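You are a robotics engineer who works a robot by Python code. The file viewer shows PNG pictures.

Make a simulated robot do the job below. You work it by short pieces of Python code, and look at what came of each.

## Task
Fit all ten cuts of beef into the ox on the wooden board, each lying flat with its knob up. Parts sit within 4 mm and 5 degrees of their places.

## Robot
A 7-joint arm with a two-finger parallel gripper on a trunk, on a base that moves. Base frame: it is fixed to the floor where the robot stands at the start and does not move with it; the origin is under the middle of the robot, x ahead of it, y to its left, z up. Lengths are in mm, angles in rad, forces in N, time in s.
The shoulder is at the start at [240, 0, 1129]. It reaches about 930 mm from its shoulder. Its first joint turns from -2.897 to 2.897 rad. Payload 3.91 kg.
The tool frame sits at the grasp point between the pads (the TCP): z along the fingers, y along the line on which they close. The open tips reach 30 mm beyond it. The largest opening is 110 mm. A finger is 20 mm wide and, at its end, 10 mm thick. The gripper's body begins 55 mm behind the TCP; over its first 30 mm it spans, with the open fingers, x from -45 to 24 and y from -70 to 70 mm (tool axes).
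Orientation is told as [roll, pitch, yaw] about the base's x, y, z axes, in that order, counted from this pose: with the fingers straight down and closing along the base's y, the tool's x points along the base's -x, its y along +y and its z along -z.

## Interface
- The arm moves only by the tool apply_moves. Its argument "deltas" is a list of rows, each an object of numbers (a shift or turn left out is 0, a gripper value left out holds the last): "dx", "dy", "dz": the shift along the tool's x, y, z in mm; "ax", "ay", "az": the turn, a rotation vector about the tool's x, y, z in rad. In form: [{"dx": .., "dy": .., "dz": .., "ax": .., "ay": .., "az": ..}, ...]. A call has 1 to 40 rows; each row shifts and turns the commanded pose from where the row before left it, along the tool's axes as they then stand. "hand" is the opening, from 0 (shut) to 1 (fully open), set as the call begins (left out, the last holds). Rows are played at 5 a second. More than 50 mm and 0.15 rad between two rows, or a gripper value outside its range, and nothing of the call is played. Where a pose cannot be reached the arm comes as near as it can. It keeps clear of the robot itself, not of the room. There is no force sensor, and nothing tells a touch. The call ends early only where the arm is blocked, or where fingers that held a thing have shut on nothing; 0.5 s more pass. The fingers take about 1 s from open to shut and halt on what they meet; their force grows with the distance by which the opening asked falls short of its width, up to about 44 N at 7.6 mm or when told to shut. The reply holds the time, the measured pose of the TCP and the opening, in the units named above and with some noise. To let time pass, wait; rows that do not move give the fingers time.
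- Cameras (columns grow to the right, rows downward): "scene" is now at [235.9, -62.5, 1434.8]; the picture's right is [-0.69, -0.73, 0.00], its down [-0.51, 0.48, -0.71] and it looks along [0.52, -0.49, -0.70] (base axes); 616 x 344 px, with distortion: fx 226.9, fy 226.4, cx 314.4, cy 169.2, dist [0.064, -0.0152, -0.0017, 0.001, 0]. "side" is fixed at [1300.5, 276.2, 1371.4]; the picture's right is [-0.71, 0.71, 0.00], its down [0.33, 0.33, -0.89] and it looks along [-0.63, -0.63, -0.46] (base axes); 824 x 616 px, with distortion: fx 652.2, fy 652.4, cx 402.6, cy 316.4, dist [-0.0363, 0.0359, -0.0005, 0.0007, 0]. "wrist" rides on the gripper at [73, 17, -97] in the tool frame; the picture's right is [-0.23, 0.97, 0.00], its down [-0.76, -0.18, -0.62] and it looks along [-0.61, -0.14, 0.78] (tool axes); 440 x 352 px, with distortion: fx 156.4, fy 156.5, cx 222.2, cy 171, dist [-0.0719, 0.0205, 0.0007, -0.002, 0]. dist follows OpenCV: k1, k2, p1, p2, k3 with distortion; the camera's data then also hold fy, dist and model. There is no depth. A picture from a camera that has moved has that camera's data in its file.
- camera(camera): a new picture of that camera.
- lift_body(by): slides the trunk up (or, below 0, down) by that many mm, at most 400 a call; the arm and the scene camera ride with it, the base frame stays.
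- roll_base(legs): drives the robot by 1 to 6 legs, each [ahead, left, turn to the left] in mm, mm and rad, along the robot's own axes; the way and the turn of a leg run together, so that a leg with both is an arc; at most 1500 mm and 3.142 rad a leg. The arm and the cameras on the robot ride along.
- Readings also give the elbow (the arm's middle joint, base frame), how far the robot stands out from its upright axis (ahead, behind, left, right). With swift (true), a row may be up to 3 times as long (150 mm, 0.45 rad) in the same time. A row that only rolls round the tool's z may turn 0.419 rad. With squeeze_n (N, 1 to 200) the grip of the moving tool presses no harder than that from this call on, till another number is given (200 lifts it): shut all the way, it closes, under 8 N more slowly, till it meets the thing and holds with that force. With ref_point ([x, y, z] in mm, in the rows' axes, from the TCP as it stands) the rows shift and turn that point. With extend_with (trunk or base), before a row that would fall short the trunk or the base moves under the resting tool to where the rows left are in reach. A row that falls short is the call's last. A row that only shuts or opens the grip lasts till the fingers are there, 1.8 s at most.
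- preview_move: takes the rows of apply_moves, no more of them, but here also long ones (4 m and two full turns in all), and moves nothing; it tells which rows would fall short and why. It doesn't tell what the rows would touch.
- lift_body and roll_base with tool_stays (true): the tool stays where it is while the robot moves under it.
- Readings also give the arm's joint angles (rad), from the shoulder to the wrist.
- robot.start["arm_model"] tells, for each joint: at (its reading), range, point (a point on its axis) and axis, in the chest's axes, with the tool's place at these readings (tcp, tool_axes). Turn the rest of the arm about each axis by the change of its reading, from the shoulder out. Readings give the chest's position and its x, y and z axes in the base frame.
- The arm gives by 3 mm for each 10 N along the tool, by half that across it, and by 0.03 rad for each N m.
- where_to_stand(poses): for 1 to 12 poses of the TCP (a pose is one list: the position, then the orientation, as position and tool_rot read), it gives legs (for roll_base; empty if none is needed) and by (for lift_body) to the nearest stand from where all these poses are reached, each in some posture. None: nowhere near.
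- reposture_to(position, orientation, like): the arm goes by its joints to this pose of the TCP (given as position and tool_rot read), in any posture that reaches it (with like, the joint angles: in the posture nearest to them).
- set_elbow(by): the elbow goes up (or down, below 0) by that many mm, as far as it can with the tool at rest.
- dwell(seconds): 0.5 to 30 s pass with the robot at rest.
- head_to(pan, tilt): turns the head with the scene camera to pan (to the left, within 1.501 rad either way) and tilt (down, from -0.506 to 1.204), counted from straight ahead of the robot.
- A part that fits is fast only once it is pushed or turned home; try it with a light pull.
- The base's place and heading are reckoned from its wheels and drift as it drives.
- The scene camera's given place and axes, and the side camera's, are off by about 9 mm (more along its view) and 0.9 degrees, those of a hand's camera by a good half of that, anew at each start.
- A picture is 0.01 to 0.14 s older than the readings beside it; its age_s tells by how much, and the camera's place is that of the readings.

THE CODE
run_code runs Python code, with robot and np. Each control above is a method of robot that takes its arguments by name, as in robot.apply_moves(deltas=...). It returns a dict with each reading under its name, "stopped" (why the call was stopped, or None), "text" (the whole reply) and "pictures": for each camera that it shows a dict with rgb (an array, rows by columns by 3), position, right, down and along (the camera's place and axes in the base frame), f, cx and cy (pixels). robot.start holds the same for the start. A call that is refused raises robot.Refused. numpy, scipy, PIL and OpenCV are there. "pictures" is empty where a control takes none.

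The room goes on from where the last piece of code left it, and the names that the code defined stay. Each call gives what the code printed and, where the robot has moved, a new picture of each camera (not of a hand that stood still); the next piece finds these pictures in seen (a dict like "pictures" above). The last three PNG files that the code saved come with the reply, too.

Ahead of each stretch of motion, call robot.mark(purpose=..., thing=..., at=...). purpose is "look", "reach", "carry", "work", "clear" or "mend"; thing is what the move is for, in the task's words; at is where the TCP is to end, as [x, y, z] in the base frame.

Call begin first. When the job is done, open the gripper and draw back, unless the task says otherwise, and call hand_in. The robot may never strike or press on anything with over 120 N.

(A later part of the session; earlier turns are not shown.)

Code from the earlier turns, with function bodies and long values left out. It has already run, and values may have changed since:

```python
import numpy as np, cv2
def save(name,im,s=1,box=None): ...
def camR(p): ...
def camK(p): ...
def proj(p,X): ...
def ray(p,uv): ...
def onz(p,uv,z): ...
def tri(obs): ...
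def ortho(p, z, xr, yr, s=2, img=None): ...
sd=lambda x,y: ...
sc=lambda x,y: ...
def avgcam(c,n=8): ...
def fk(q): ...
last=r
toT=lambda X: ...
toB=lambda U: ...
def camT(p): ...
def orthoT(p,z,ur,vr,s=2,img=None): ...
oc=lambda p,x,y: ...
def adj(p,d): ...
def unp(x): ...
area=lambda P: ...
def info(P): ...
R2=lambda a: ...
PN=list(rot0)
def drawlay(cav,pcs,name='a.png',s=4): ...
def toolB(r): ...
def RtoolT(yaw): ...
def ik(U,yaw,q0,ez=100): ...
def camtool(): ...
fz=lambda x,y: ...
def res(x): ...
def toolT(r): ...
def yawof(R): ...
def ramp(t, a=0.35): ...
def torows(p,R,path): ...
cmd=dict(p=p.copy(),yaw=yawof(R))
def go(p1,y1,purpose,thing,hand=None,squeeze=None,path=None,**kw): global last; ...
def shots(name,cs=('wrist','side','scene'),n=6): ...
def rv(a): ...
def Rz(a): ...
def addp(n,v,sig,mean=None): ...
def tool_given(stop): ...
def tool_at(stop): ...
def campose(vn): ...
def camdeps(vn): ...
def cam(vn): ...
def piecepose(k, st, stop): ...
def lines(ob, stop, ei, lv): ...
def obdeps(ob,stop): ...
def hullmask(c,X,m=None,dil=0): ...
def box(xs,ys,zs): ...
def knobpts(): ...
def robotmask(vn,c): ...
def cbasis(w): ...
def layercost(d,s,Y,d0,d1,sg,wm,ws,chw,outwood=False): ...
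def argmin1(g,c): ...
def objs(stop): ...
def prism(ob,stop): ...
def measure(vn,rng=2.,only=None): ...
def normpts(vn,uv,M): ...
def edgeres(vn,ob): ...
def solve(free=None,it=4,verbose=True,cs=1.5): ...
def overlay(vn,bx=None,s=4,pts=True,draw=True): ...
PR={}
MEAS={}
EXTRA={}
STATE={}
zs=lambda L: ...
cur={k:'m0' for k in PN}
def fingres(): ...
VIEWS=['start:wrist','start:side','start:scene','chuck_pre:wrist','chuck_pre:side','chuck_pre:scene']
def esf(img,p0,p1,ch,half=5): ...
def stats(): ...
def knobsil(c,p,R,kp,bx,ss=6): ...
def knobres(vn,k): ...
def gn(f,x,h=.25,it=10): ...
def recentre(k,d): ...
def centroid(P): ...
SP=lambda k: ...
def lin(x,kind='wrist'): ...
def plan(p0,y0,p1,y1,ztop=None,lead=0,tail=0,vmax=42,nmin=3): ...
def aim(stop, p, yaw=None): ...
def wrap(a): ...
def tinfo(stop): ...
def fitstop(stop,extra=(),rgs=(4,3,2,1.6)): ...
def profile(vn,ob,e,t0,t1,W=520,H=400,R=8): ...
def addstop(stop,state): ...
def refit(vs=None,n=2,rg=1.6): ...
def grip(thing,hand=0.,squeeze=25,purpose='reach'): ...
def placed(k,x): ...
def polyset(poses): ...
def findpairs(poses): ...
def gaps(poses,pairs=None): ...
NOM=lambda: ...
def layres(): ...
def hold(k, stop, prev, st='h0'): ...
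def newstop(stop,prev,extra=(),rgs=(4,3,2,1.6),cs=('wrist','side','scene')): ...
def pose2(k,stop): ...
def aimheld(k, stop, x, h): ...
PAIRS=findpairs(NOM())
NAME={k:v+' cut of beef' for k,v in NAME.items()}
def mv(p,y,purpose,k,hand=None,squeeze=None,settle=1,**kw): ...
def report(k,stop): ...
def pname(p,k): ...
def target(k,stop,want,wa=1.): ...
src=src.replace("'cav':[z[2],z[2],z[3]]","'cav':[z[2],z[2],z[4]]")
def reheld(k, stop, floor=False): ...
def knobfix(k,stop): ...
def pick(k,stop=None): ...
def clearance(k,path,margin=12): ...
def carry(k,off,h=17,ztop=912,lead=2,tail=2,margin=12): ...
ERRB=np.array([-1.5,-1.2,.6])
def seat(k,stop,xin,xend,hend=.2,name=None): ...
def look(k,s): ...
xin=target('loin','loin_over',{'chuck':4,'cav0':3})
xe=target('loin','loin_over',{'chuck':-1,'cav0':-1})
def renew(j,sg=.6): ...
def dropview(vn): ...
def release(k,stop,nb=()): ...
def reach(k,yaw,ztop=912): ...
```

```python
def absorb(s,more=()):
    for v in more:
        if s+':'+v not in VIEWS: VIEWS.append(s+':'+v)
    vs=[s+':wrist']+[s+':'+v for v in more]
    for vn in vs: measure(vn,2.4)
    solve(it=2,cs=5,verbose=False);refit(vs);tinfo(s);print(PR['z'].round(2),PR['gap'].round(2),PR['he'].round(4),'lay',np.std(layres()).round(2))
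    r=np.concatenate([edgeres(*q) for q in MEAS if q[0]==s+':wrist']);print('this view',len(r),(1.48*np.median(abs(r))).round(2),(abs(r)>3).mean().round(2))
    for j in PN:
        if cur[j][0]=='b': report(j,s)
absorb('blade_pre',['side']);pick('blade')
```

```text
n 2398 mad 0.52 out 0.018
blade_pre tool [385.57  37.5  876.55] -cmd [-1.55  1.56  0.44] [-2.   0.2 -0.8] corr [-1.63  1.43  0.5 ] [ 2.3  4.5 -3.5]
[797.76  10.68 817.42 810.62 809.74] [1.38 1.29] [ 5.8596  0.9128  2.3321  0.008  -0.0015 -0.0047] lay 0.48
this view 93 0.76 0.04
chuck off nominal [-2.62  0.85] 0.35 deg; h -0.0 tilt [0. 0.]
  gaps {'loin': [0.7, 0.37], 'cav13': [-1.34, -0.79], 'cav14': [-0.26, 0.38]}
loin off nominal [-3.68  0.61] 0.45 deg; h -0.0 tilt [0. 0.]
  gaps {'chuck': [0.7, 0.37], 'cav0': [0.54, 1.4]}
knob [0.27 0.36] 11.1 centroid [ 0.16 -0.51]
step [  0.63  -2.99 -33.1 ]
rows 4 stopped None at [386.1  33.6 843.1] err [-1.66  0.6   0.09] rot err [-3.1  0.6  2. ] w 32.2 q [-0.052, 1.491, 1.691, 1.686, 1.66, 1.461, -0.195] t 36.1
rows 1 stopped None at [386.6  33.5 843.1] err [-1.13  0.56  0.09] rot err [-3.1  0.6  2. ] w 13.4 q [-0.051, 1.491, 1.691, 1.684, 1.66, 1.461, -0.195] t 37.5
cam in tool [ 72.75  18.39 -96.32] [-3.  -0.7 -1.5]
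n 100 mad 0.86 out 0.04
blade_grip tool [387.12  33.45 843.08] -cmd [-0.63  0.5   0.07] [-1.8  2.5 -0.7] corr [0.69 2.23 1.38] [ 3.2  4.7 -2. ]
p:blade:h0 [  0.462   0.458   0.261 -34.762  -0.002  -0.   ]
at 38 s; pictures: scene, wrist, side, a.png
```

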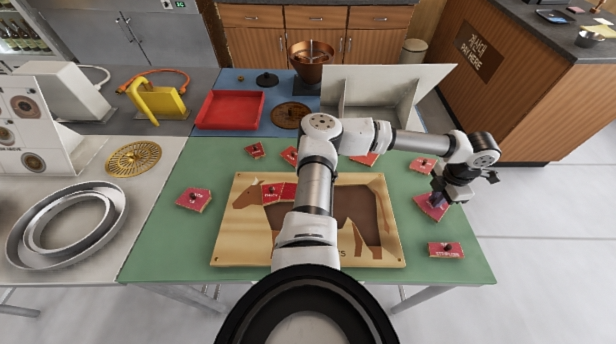

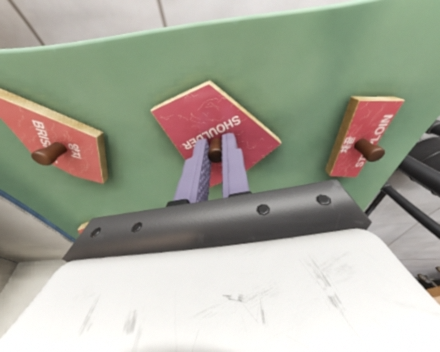

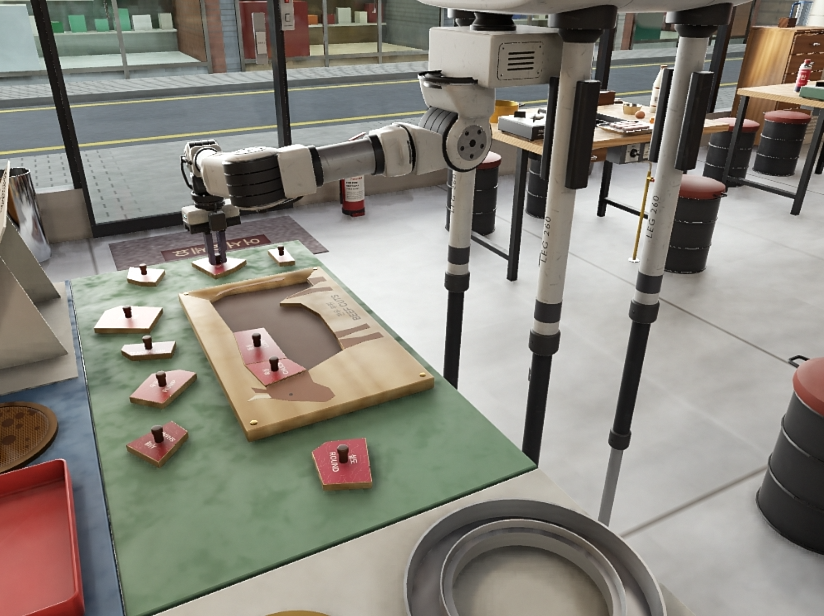

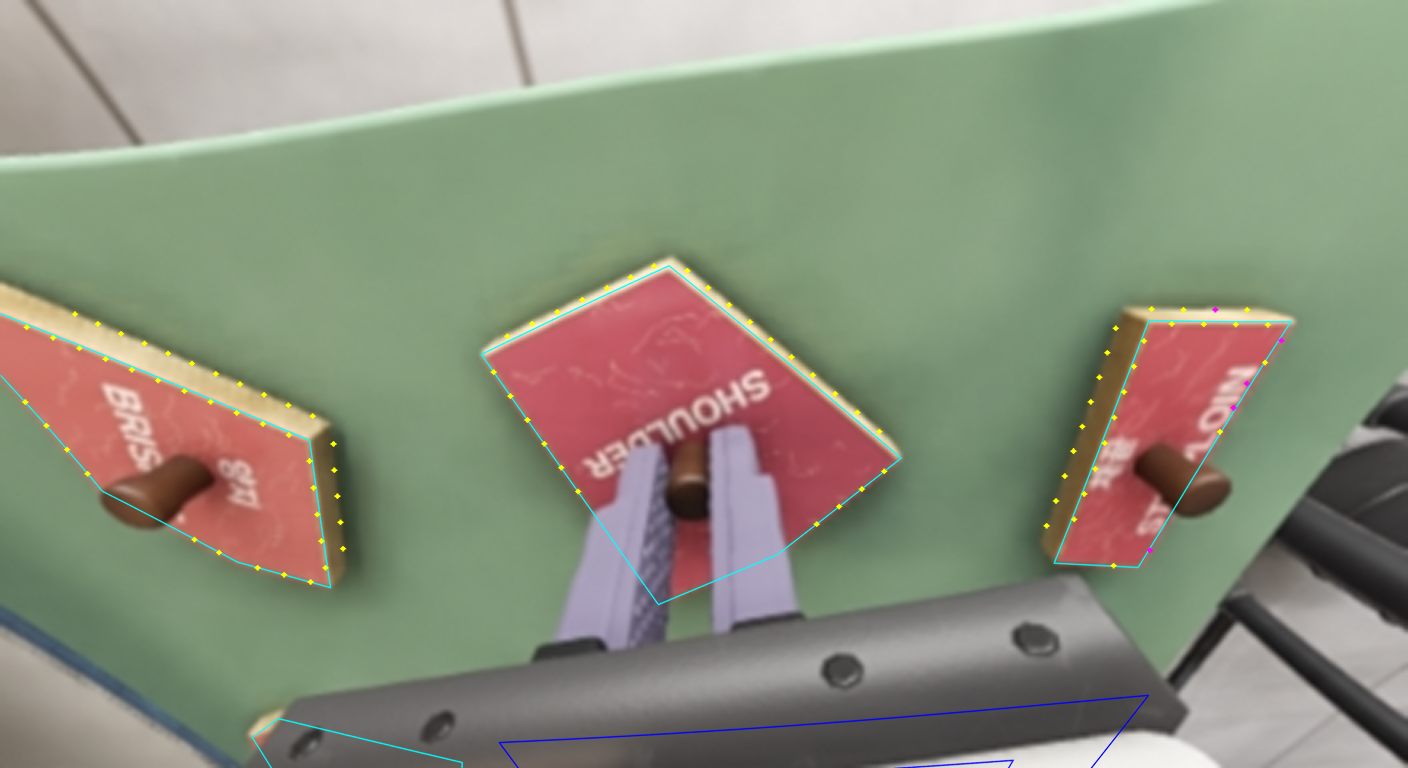

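```python
EXTRA.pop('lie:p:chuck:h_chuck_home');dropview('chuck_home:wrist')
EXTRA['floor']=(['z'],lambda:np.array([(PR['z'][3]-PR['z'][4])/.3]),False)
refit();print(PR['z'].round(2),PR['gap'].round(2));report('chuck','blade_pre');report('loin','blade_pre')
x=target('blade','blade_pre',{'cav12':7,'loin':2.5,'cav11':2.5})
carry('blade',(x-PR['n:blade'])[:2])
```

```text
n 2324 mad 0.53 out 0.018
[797.66  10.76 817.37 809.9  809.71] [1.38 1.31]
chuck off nominal [-2.22  0.65] 0.32 deg; h -0.0 tilt [0. 0.]
  gaps {'loin': [0.99, 0.73], 'cav13': [-0.95, -0.43], 'cav14': [0.04, 0.65]}
loin off nominal [-2.95  0.35] 0.39 deg; h -0.0 tilt [0. 0.]
  gaps {'chuck': [0.99, 0.73], 'cav0': [0.8, 1.51]}
target off nominal [ 6.409 -0.225  0.002] [[1.74, 2.07], [7.04, 7.14], [1.77, 1.96]]
clear (np.float64(44.1), 'board') yaw -15.1
every row is in reach
rows 25 stopped None at [-71.1 -12.4 872.1] err [-0.21 -0.91  0.32] rot err [-2.9  0.8 -3. ] w 13.4 q [-1.436, 1.553, 1.717, 2.368, 1.686, 1.484, 2.47] t 42.7
cam in tool [ 73.16  16.96 -97.98] [-2.3  0.3  0.5]
n 143 mad 2.71 out 0.266
blade_over tool [-71.24 -12.72 871.44] -cmd [-0.33 -1.21 -0.34] [-3.2  1.7 -4.4] corr [ 0.51 -0.59 -0.96] [ 2.   0.3 -1.6]
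n 2473 mad 0.55 out 0.021
blade_over tool [-71.38 -12.41 871.49] -cmd [-0.46 -0.9  -0.29] [-2.5  1.7 -2.9] corr [ 0.38 -0.28 -0.92] [ 2.7  0.2 -0.1]
[797.68  10.76 817.38 809.92 809.71] [1.42 1.33]
chuck off nominal [-1.94  0.65] -0.01 deg; h 0.0 tilt [0. 0.]
  gaps {'loin': [0.28, -0.17], 'cav13': [-0.43, -0.33], 'cav14': [0.36, 0.53]}
loin off nominal [-3.46  0.42] 0.2 deg; h 0.0 tilt [0. 0.]
  gaps {'chuck': [0.28, -0.17], 'cav0': [1.0, 1.35]}
blade off nominal [ 7.63 -0.31] -0.23 deg; h 16.11 tilt [2.6 6. ]
  gaps {'chuck': [5.37, 5.37], 'loin': [2.12, 2.55], 'cav12': [8.46, 8.07], 'cav11': [1.89, 1.86]}
in hand d [ 0.2  0.2  0.3  0.3  0.3  0.4  0.1  0.1  0.2  0.2 -0.2 -0.2 -0.3 -0.2  0.1 -0.  -0.   0.1  0.  -0.1  0.1  0.2  0.1  0.3  0.   0.1  0. ]
at 43 s; pictures: scene, wrist, side, a.png
```

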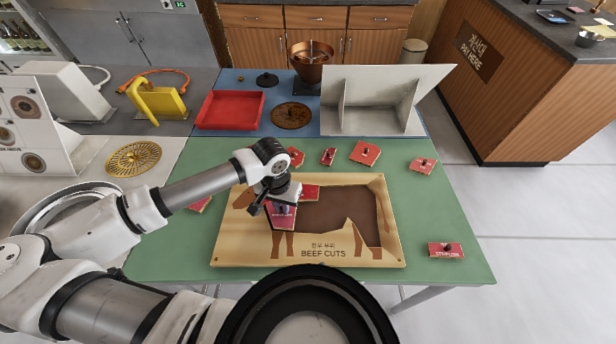

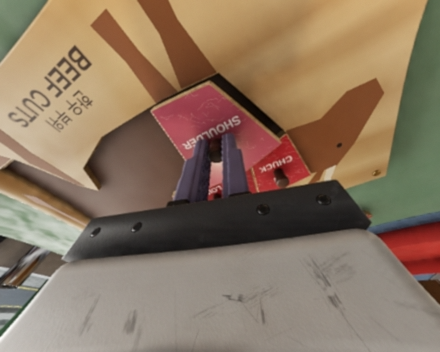

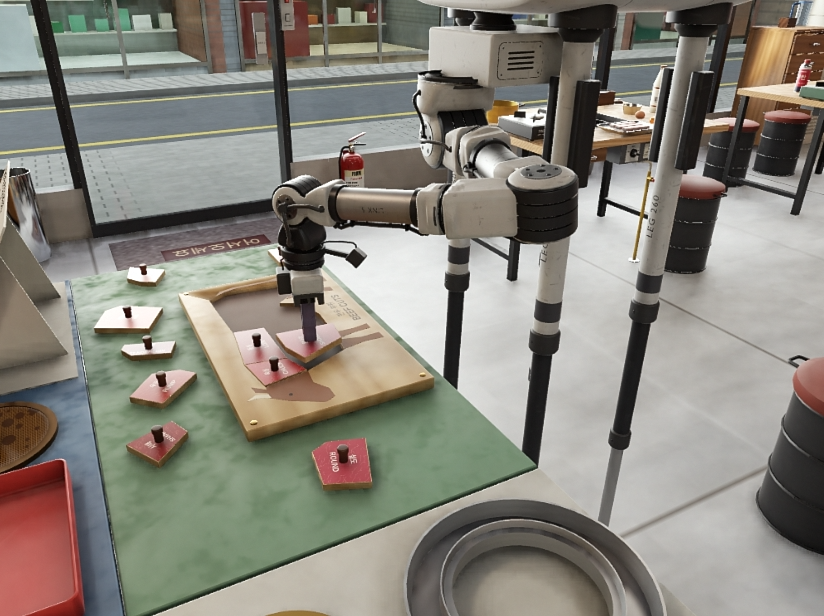

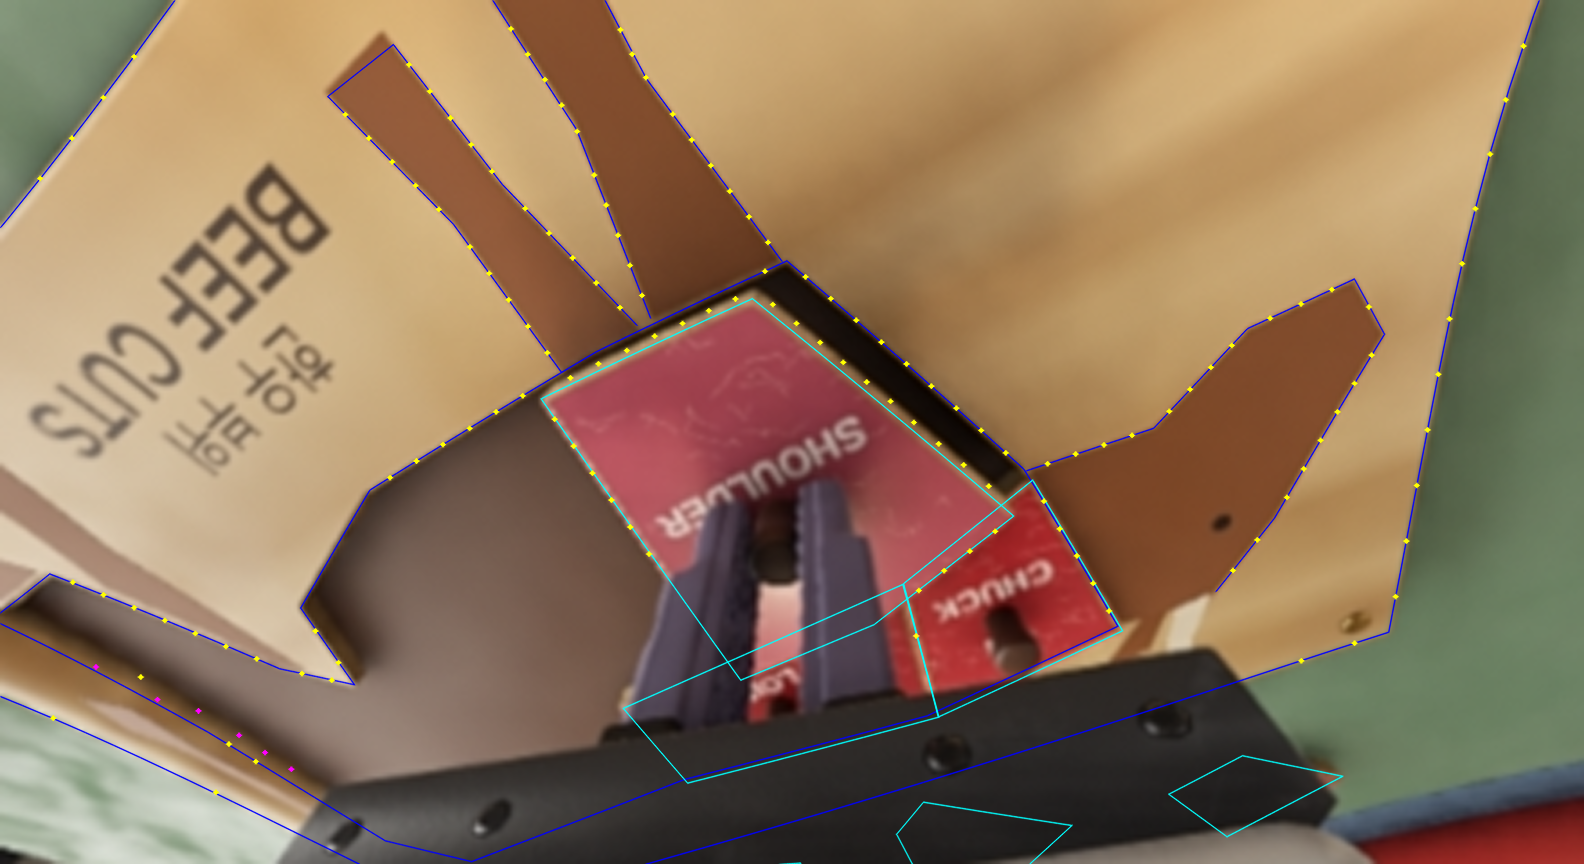

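```python
def lower(k,stop,x,h=1.0,name=None,tail=2,purpose='carry'):
    tp,ty=aimheld(k,stop,x,h);print('step',(tp-cmd['p']).round(2),round(ty-cmd['yaw'],4))
    mv(tp,ty,purpose,k,ztop=cmd['p'][2],nmin=2,tail=tail);look(k,name or k+'_low')
def slide(k,stop,x,h=.2,name=None):
    tp,ty=aimheld(k,stop,x,h);print('step',(tp-cmd['p']).round(2),round(ty-cmd['yaw'],4))
    mv(tp,ty,'work',k,nmin=3);look(k,name or k+'_home')
x=pose2('blade','blade_over')+[.3,.3,.003]
lower('blade','blade_over',x)
```

```text
step [  0.3    0.3  -15.11] 0.003
rows 5 stopped None at [-71.  -11.4 858.5] err [-0.4  -0.23  1.83] rot err [-1.5 -1.7  2. ] w 13.4 q [-1.431, 1.539, 1.754, 2.356, 1.721, 1.466, 2.461] t 43.9
cam in tool [ 74.42  17.06 -97.66] [-2.9 -3.1 -1.9]
n 146 mad 0.62 out 0.123
blade_low tool [-71.61 -10.89 857.73] -cmd [-0.99  0.32  1.06] [-3.   1.9  3.1] corr [ 0.85  1.31 -0.72] [-0.7 -1.   0.7]
n 146 mad 0.57 out 0.103
blade_low tool [-71.61 -10.89 857.72] -cmd [-0.99  0.32  1.06] [-3.   1.9  3.1] corr [ 0.85  1.31 -0.72] [-0.8 -1.   0.7]
chuck d [ 0.1 -0.1 -0.1 -0.2  0.4  0.7  0.8  0.7  0.6  0.5]
loin d [-0.6]
blade off nominal [7.74 1.56] -0.31 deg; h 2.38 tilt [-9.5  3.2]
  gaps {'chuck': [3.58, 3.64], 'loin': [0.23, 0.72], 'cav12': [9.38, 8.89], 'cav11': [3.78, 3.68]}
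in hand change [ 0.25   0.44  -0.01   0.032  0.006 -0.011]
at 44 s; pictures: scene, wrist, side, a.png
```

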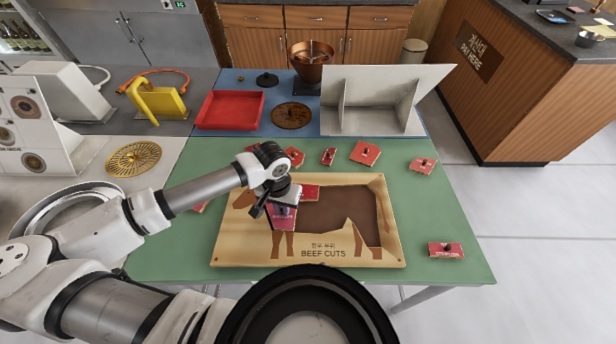

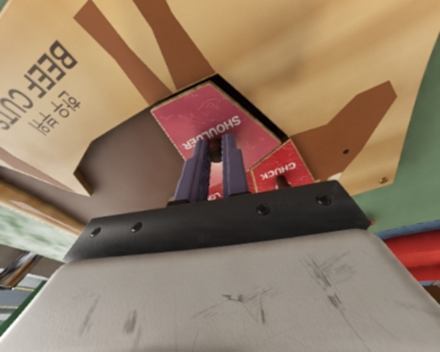

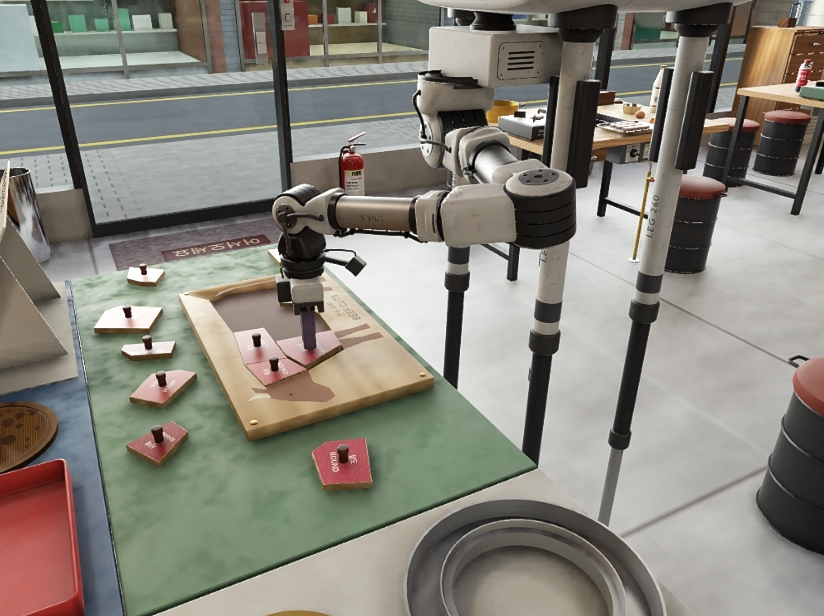

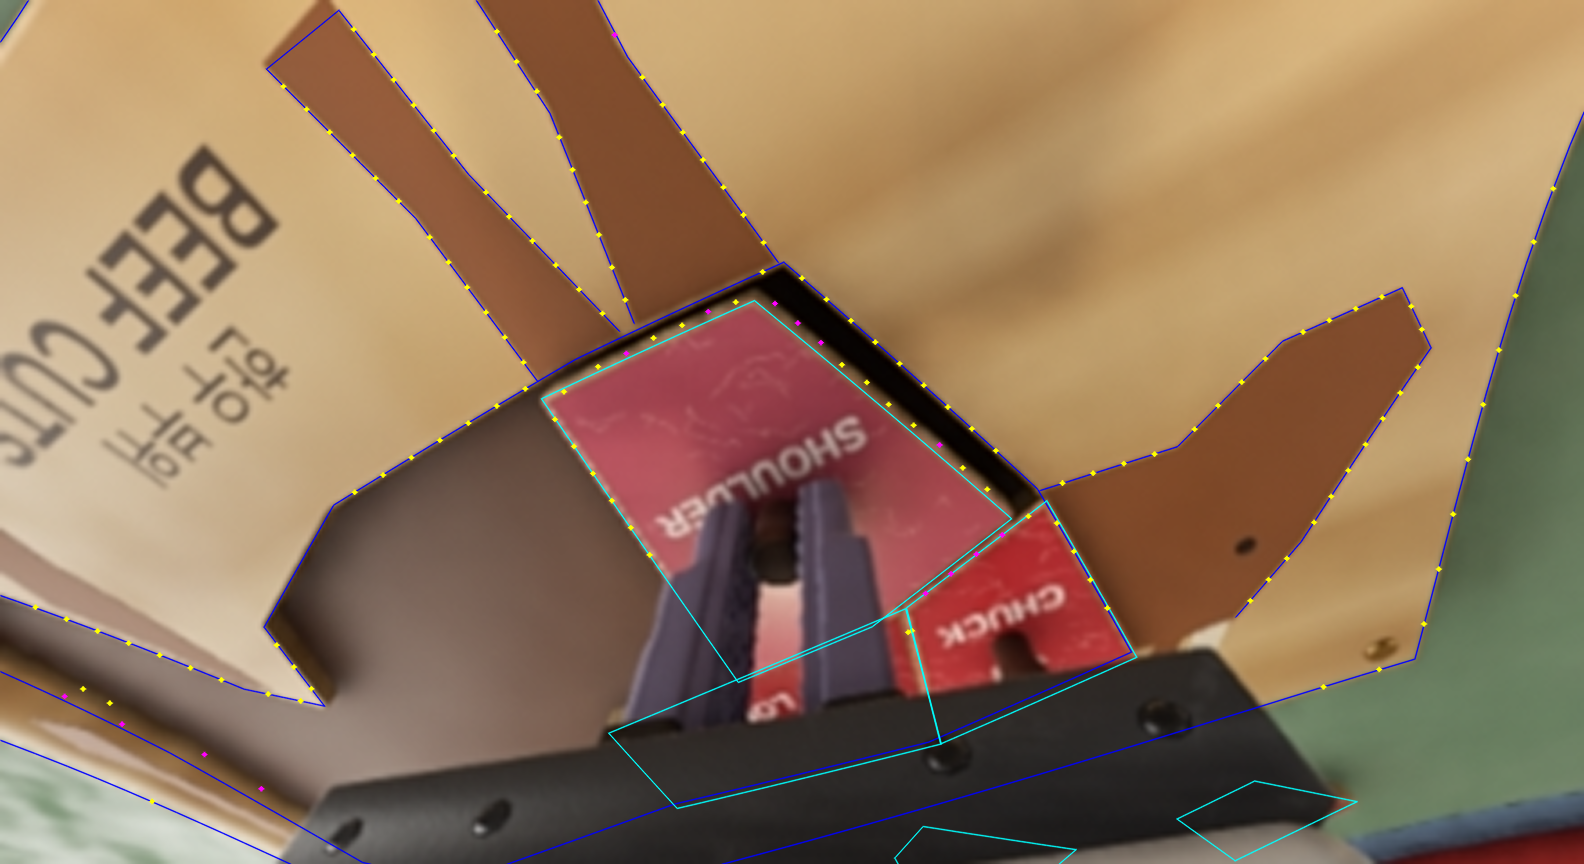

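```python
old=src[src.index("                tight=False\n"):src.index("                    if tight:\n")]
new='''                tight=False;mo=mar
                if inb:
                    dd=np.arange(.5,mar+1.6,.5);uu=Q[1]+nv*(b1+dd[:,None]);fr=onz(c,uu,z[2]);f2=onz(c,uu,z[3]);dfree=99
                    for d_,u_,f_,g_ in zip(dd,uu,fr,f2):
                        if min(cv2.pointPolygonTest(cavP,(float(q_[0]),float(q_[1])),True) for q_ in(f_,g_))<0: dfree=d_;break
                        if near[min(max(int(round(u_[1])),0),Hh-1),min(max(int(round(u_[0])),0),Ww-1)]: dfree=d_+1;break
                    tight=dfree<3.4;mo=min(mar,dfree-1.6)
'''
src=src.replace(old,new).replace("fit(win(b0-mar,b1+mar),lambda G:(G+b0,G+b1),WS)","fit(win(b0-mar,b1+mo),lambda G:(G+b0,G+b1),WS)").replace("fit(win(max(b1-mar,1),b1+mar)","fit(win(max(b1-mar,1),b1+mo)").replace("(0,1,1),True),.15,3)","(0,1,1),True),.35,3)").replace("put(0,b0,o,.15,4)","put(0,b0,o,.3,4)")
exec(src);fitstop('blade_low',['p:blade:h_blade_low'],(2,1.6));report('blade','blade_low');print((PR['p:blade:h_blade_low']-PR['p:blade:h0']).round(3))
x=target('blade','blade_low',{'cav12':-.7,'cav11':-.3},wa=5)
slide('blade','blade_low',x,h=.3)
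```

```text
n 146 mad 0.54 out 0.089
blade_low tool [-71.6  -10.89 857.73] -cmd [-0.99  0.32  1.06] [-3.   1.9  3.1] corr [ 0.85  1.31 -0.72] [-0.7 -1.   0.7]
blade off nominal [7.73 1.7 ] -0.16 deg; h 2.45 tilt [-10.  -3.]
  gaps {'chuck': [3.58, 3.52], 'loin': [0.13, 0.5], 'cav12': [9.31, 9.03], 'cav11': [3.88, 3.91]}
[ 0.205  0.57  -0.008  0.097  0.012 -0.01 ]
target off nominal [-1.639 -1.477 -0.   ] [[-0.66, -0.74], [-0.38, -0.22]]
step [-9.37 -3.18 -2.15] 0.0024
rows 4 stopped None at [-80.7 -14.4 856.1] err [-0.67 -0.06  1.58] rot err [-0.3 -5.1  0.6] w 13.4 q [-1.463, 1.541, 1.761, 2.358, 1.724, 1.454, 2.492] t 44.7
cam in tool [ 73.16  15.73 -97.25] [-1.6 -0.2 -2.2]
n 145 mad 0.65 out 0.041
blade_home tool [-80.2  -13.42 856.28] -cmd [-0.21  0.96  1.75] [ 0.8 -3.1 -0.3] corr [-0.09  0.95  0.54] [ 1.8 -0.1  0.7]
n 143 mad 0.62 out 0.042
blade_home tool [-80.2  -13.42 856.27] -cmd [-0.21  0.96  1.75] [ 0.8 -3.1 -0.3] corr [-0.09  0.96  0.54] [ 1.8 -0.1  0.7]
chuck d [ 0.  -0.1 -0.1 -0.1  0.6  0.6  0.6  0.6]
blade off nominal [-1.04 -1.12] 0.15 deg; h 1.26 tilt [-11.9  -8. ]
  gaps {'chuck': [3.61, 3.27], 'loin': [2.84, 2.94], 'cav12': [-0.12, 0.06], 'cav11': [-0.0, 0.3]}
in hand change [-0.029  0.07  -0.001  0.355  0.013 -0.007]
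at 45 s; pictures: scene, wrist, side, a.png
```

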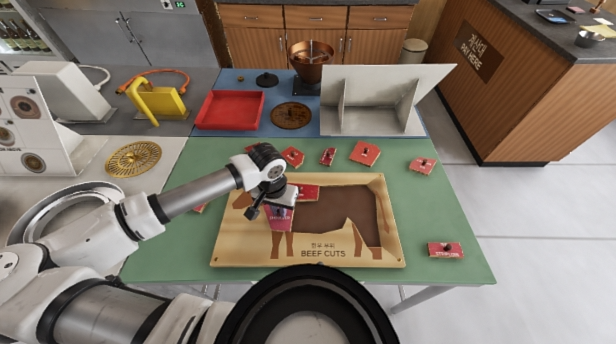

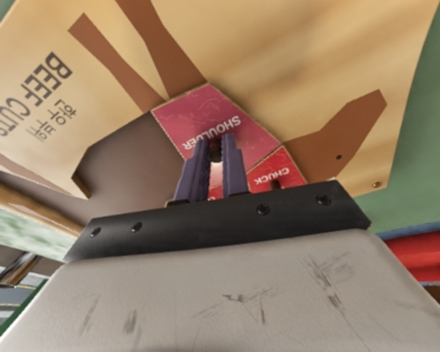

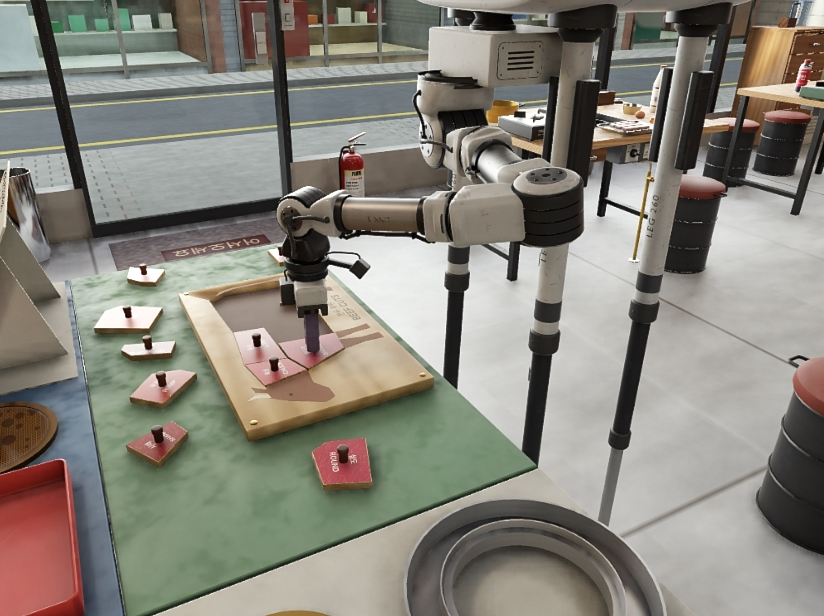

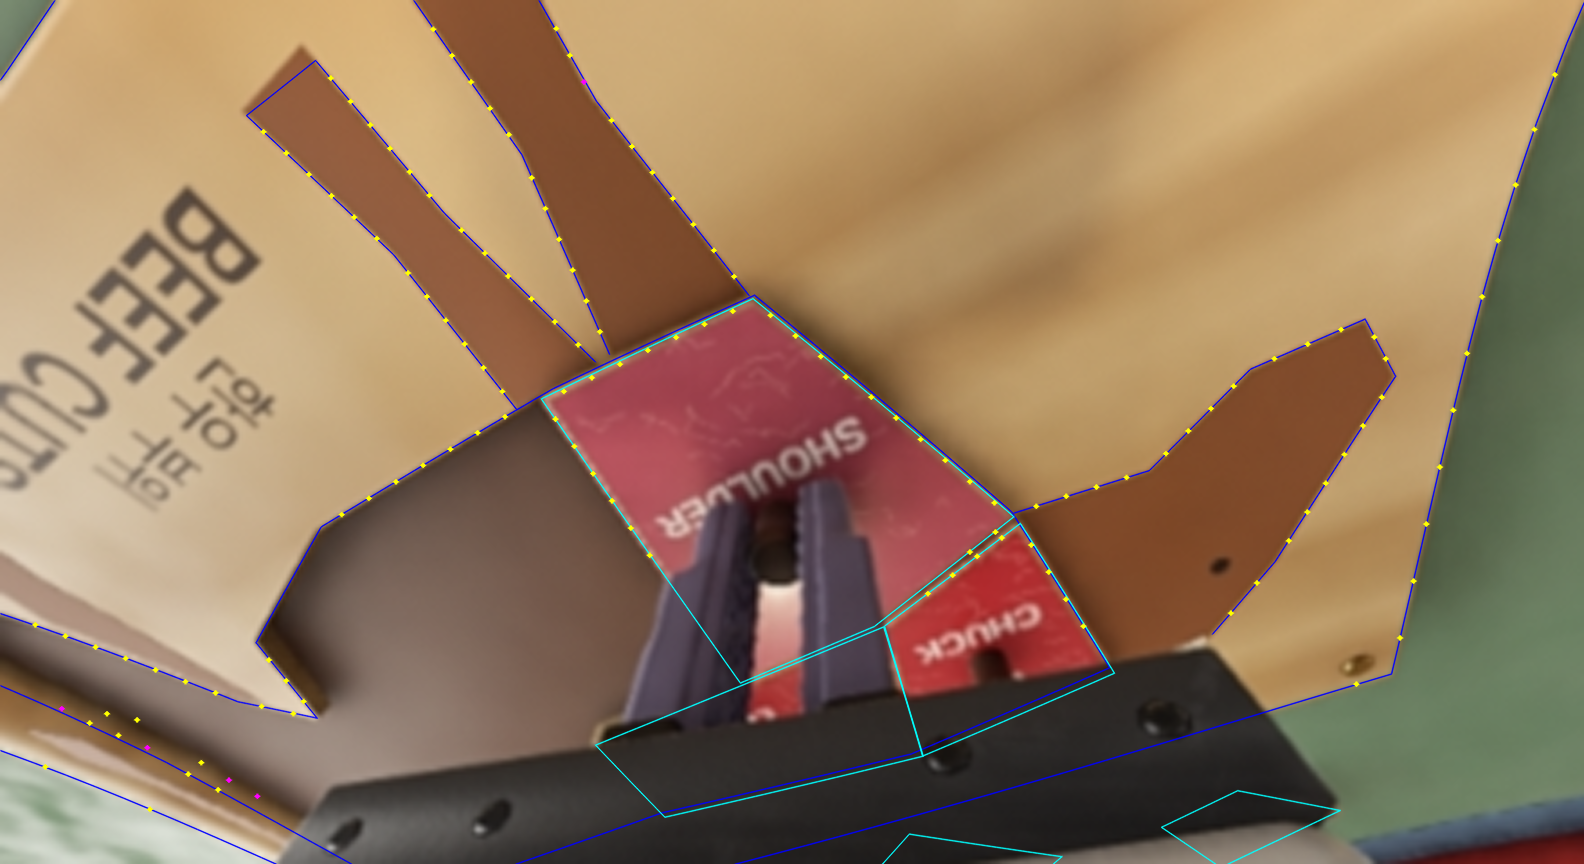

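```python
cs_,ch_=cam('start:side'),cam('start:scene')
e1=tri([(cs_,np.array([8,162.])),(ch_,np.array([455.5,65.]))]);print(e1,onz(cs_,[[67,353],[60,296]],800))
assert e1[0][1]>390
release('blade','blade_home',['chuck','loin']);dropview('blade_low:wrist');reach('rib',15)
```

```text
(array([ 463.0263834 ,  387.25645439, 1060.70084473]), [array([-0.5, -0.7]), array([-0.2,  0.5])]) [[133.8340014  356.63337521 800.        ]
 [387.32084676 355.9426501  800.        ]]
Traceback (most recent call last):
  File "code32", line 4, in <module>
    assert e1[0][1]>390
           ^^^^^^^^^^^^
AssertionError
at 45 s; pictures: none, as the robot has not moved
```

```python
release('blade','blade_home',['chuck','loin']);dropview('blade_low:wrist');reach('rib',15)
```

```text
rows 1 stopped None at [-81.4 -14.3 856.6] err [-1.45  0.12  2.08] rot err [ 2.   3.6 -0.4] w 33.6 q [-1.461, 1.543, 1.765, 2.361, 1.731, 1.456, 2.487] t 45.5
rows 18 stopped None at [208.9 248.2 877.2] err [-1.49  1.44  1.36] rot err [-2.4 -2.7  0.2] w 33.6 q [-0.323, 1.527, 1.632, 1.293, 1.592, 1.499, 1.908] t 49.3
cam in tool [ 74.51  16.15 -97.81] [-3.4 -0.1 -0.1]
n 108 mad 1.93 out 0.241
rib_pre tool [207.88 247.52 876.23] -cmd [-2.55  0.79  0.4 ] [-3.8 -4.2  1.2] corr [-1.46  0.61 -1.02] [ 2.  -1.6  1.1]
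at 49 s; pictures: scene, wrist, side, a.png, b.png
```

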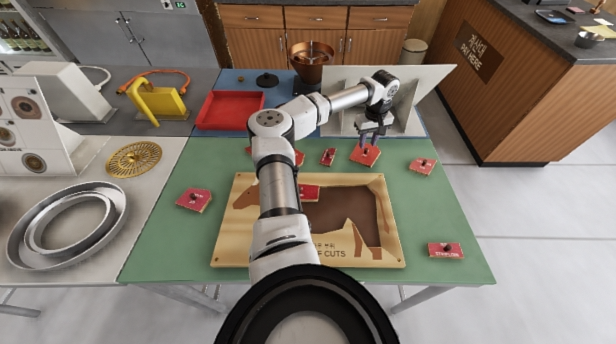

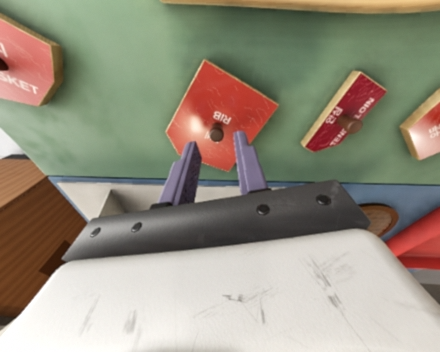

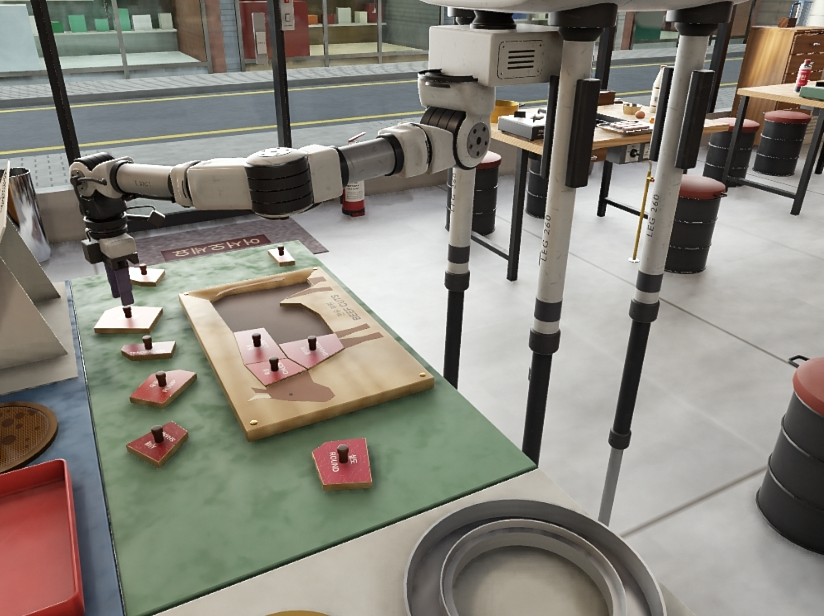

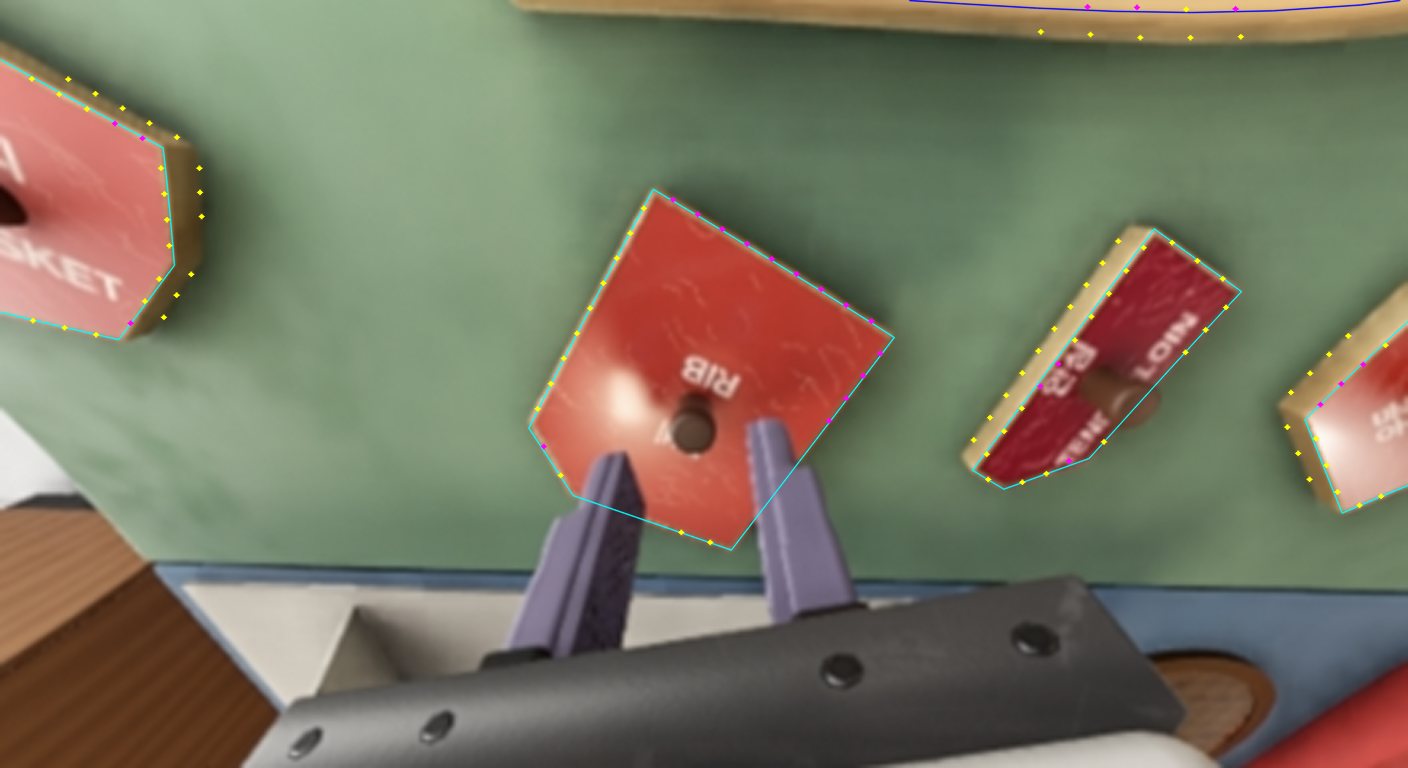

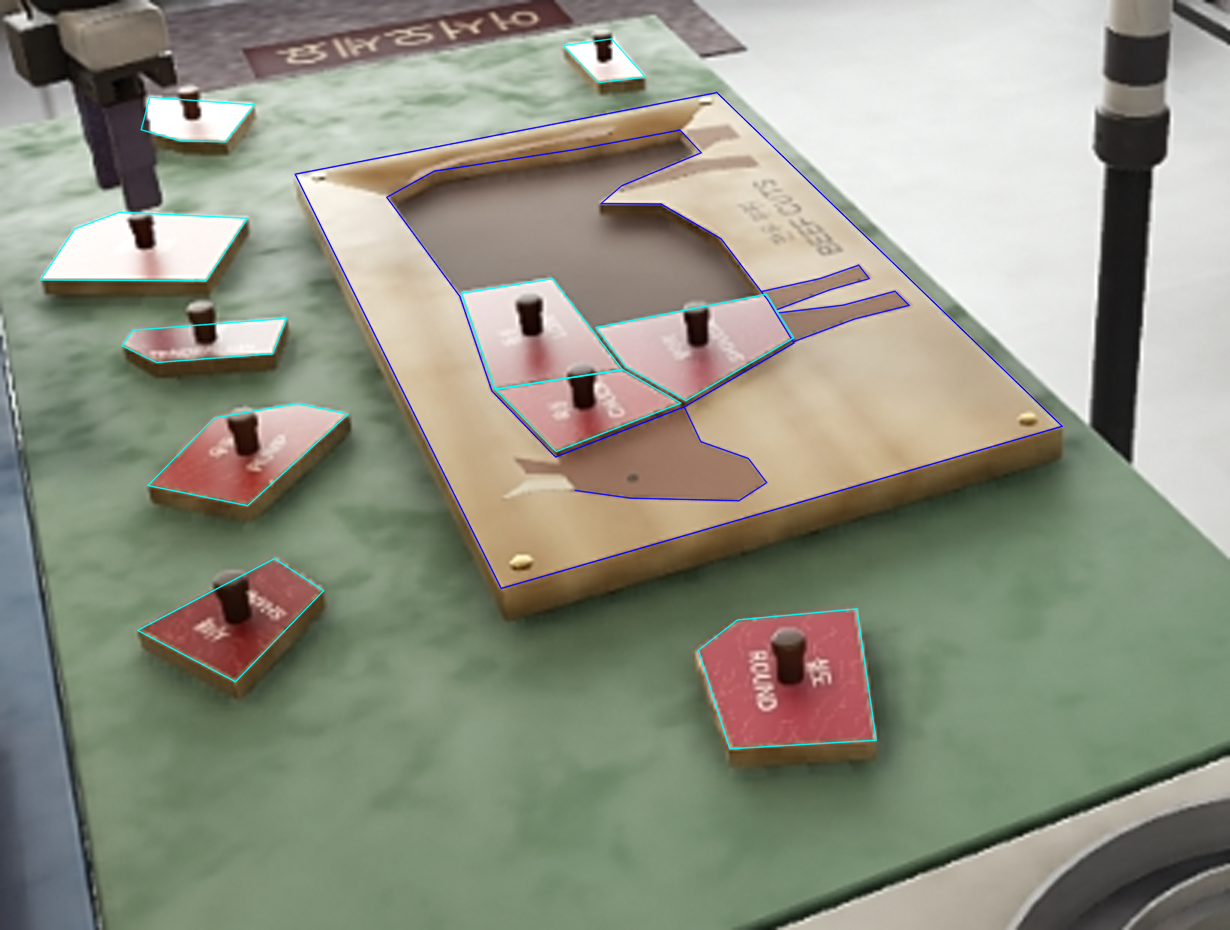

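```python
absorb('rib_pre',['side']);pick('rib');assert 11<last['width']<15
refit(['rib_grip:wrist'],n=1)
ERRB=np.array([-1.1,-.9,0.])
x=target('rib','rib_pre',{'blade':3.2,'loin':2.7,'cav10':.3},wa=5)
carry('rib',(x-PR['n:rib'])[:2],h=16)
```

```text
n 2822 mad 0.55 out 0.021
rib_pre tool [208.23 247.3  876.46] -cmd [-2.2   0.56  0.62] [-2.1 -3.7  0.1] corr [-1.12  0.39 -0.8 ] [ 3.7 -1.1 -0. ]
[797.74  10.72 817.46 810.02 809.79] [1.5  1.41] [ 5.8568  0.9616  2.5184  0.0087 -0.0006 -0.0051] lay 0.47
this view 105 0.47 0.07
chuck off nominal [-2.13  0.82] 0.03 deg; h 0.0 tilt [0. 0.]
  gaps {'loin': [0.72, 0.4], 'blade': [2.95, 2.77], 'cav13': [-0.55, -0.41], 'cav14': [0.2, 0.42]}
loin off nominal [-3.2   0.51] 0.12 deg; h 0.0 tilt [0. 0.]
  gaps {'chuck': [0.72, 0.4], 'blade': [2.34, 2.48], 'cav0': [1.03, 1.24]}
blade off nominal [-1.6  -0.42] 0.03 deg; h 0.0 tilt [0. 0.]
  gaps {'chuck': [2.95, 2.77], 'loin': [2.34, 2.48], 'cav12': [-0.21, -0.08], 'cav11': [0.7, 0.94]}
knob [ 0.05 -0.36] 8.0 centroid [0.36 0.07]
step [  1.52  -2.01 -32.99]
rows 4 stopped None at [210.9 245.7 844.1] err [-1.1   1.01  1.26] rot err [-2.4 -2.7  0.2] w 33.6 q [-0.316, 1.485, 1.667, 1.286, 1.623, 1.456, 1.904] t 50.5
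rows 1 stopped None at [210.8 245.7 844.1] err [-1.19  0.98  1.26] rot err [-2.4 -2.7  0.2] w 13.4 q [-0.318, 1.485, 1.667, 1.286, 1.623, 1.456, 1.904] t 52.5
cam in tool [ 74.22  16.56 -97.51] [-3.1 -1.  -2.7]
n 78 mad 0.56 out 0.038
rib_grip tool [210.47 244.71 843.9 ] -cmd [-1.48 -0.01  1.05] [-0.5 -1.2 -0.3] corr [-0.1   0.07  0.01] [ 5.  -0.9  1. ]
p:rib:h0 [  0.534   0.77   -0.657 -35.577  -0.001   0.005]
n 2900 mad 0.54 out 0.022
target off nominal [-0.094 -0.904 -0.   ] [[2.83, 2.93], [3.2, 3.17], [0.46, 0.5]]
clear (np.float64(19.8), 'loin') yaw 38.1
every row is in reach
rows 17 stopped None at [  1.9 -17.9 873.8] err [-2.89  0.35  1.49] rot err [-2.4 -1.9  0.5] w 13.4 q [-1.239, 1.562, 1.717, 2.421, 1.684, 1.48, 1.29] t 56.0
cam in tool [ 74.88  17.1  -96.98] [-0.4 -1.2 -2.1]
n 146 mad 1.07 out 0.158
rib_over tool [  2.55 -17.58 873.72] -cmd [-2.26  0.71  1.41] [-6.5 -2.  -0. ] corr [0.52 2.04 0.47] [-2.9 -2.   0.4]
n 3042 mad 0.54 out 0.023
rib_over tool [  2.48 -17.94 873.64] -cmd [-2.33  0.35  1.34] [-4.4 -1.4  0.6] corr [0.45 1.68 0.39] [-0.8 -1.3  1. ]
[797.73  10.7  817.41 809.76 809.73] [1.52 1.4 ]
loin off nominal [-2.07  0.41] -0.29 deg; h -0.0 tilt [0. 0.]
  gaps {'chuck': [1.41, 1.51], 'blade': [3.02, 2.77], 'cav0': [1.46, 0.86]}
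blade off nominal [-1.07 -0.76] 0.08 deg; h -0.0 tilt [0. 0.]
  gaps {'chuck': [3.39, 3.12], 'loin': [3.02, 2.77], 'cav12': [0.12, 0.27], 'cav11': [0.41, 0.68]}
rib off nominal [-1.25  0.21] -0.03 deg; h 17.75 tilt [0.4 5.8]
  gaps {'loin': [1.7, 1.33], 'blade': [1.32, 1.38], 'cav10': [1.52, 1.54]}
in hand d [ 0.1 -0.  -0.1  0.2  0.   0.   0.1 -0.   0.4  0.6  0.5  0.5  0.6  0.7  0.7  0.7  0.7  0.7 -0.  -0.1 -0.   0.1  0.1  0.1  0.1  0.2  0.2  0.3  0.1  0.3  0.4]
at 56 s; pictures: scene, wrist, side, a.png
```

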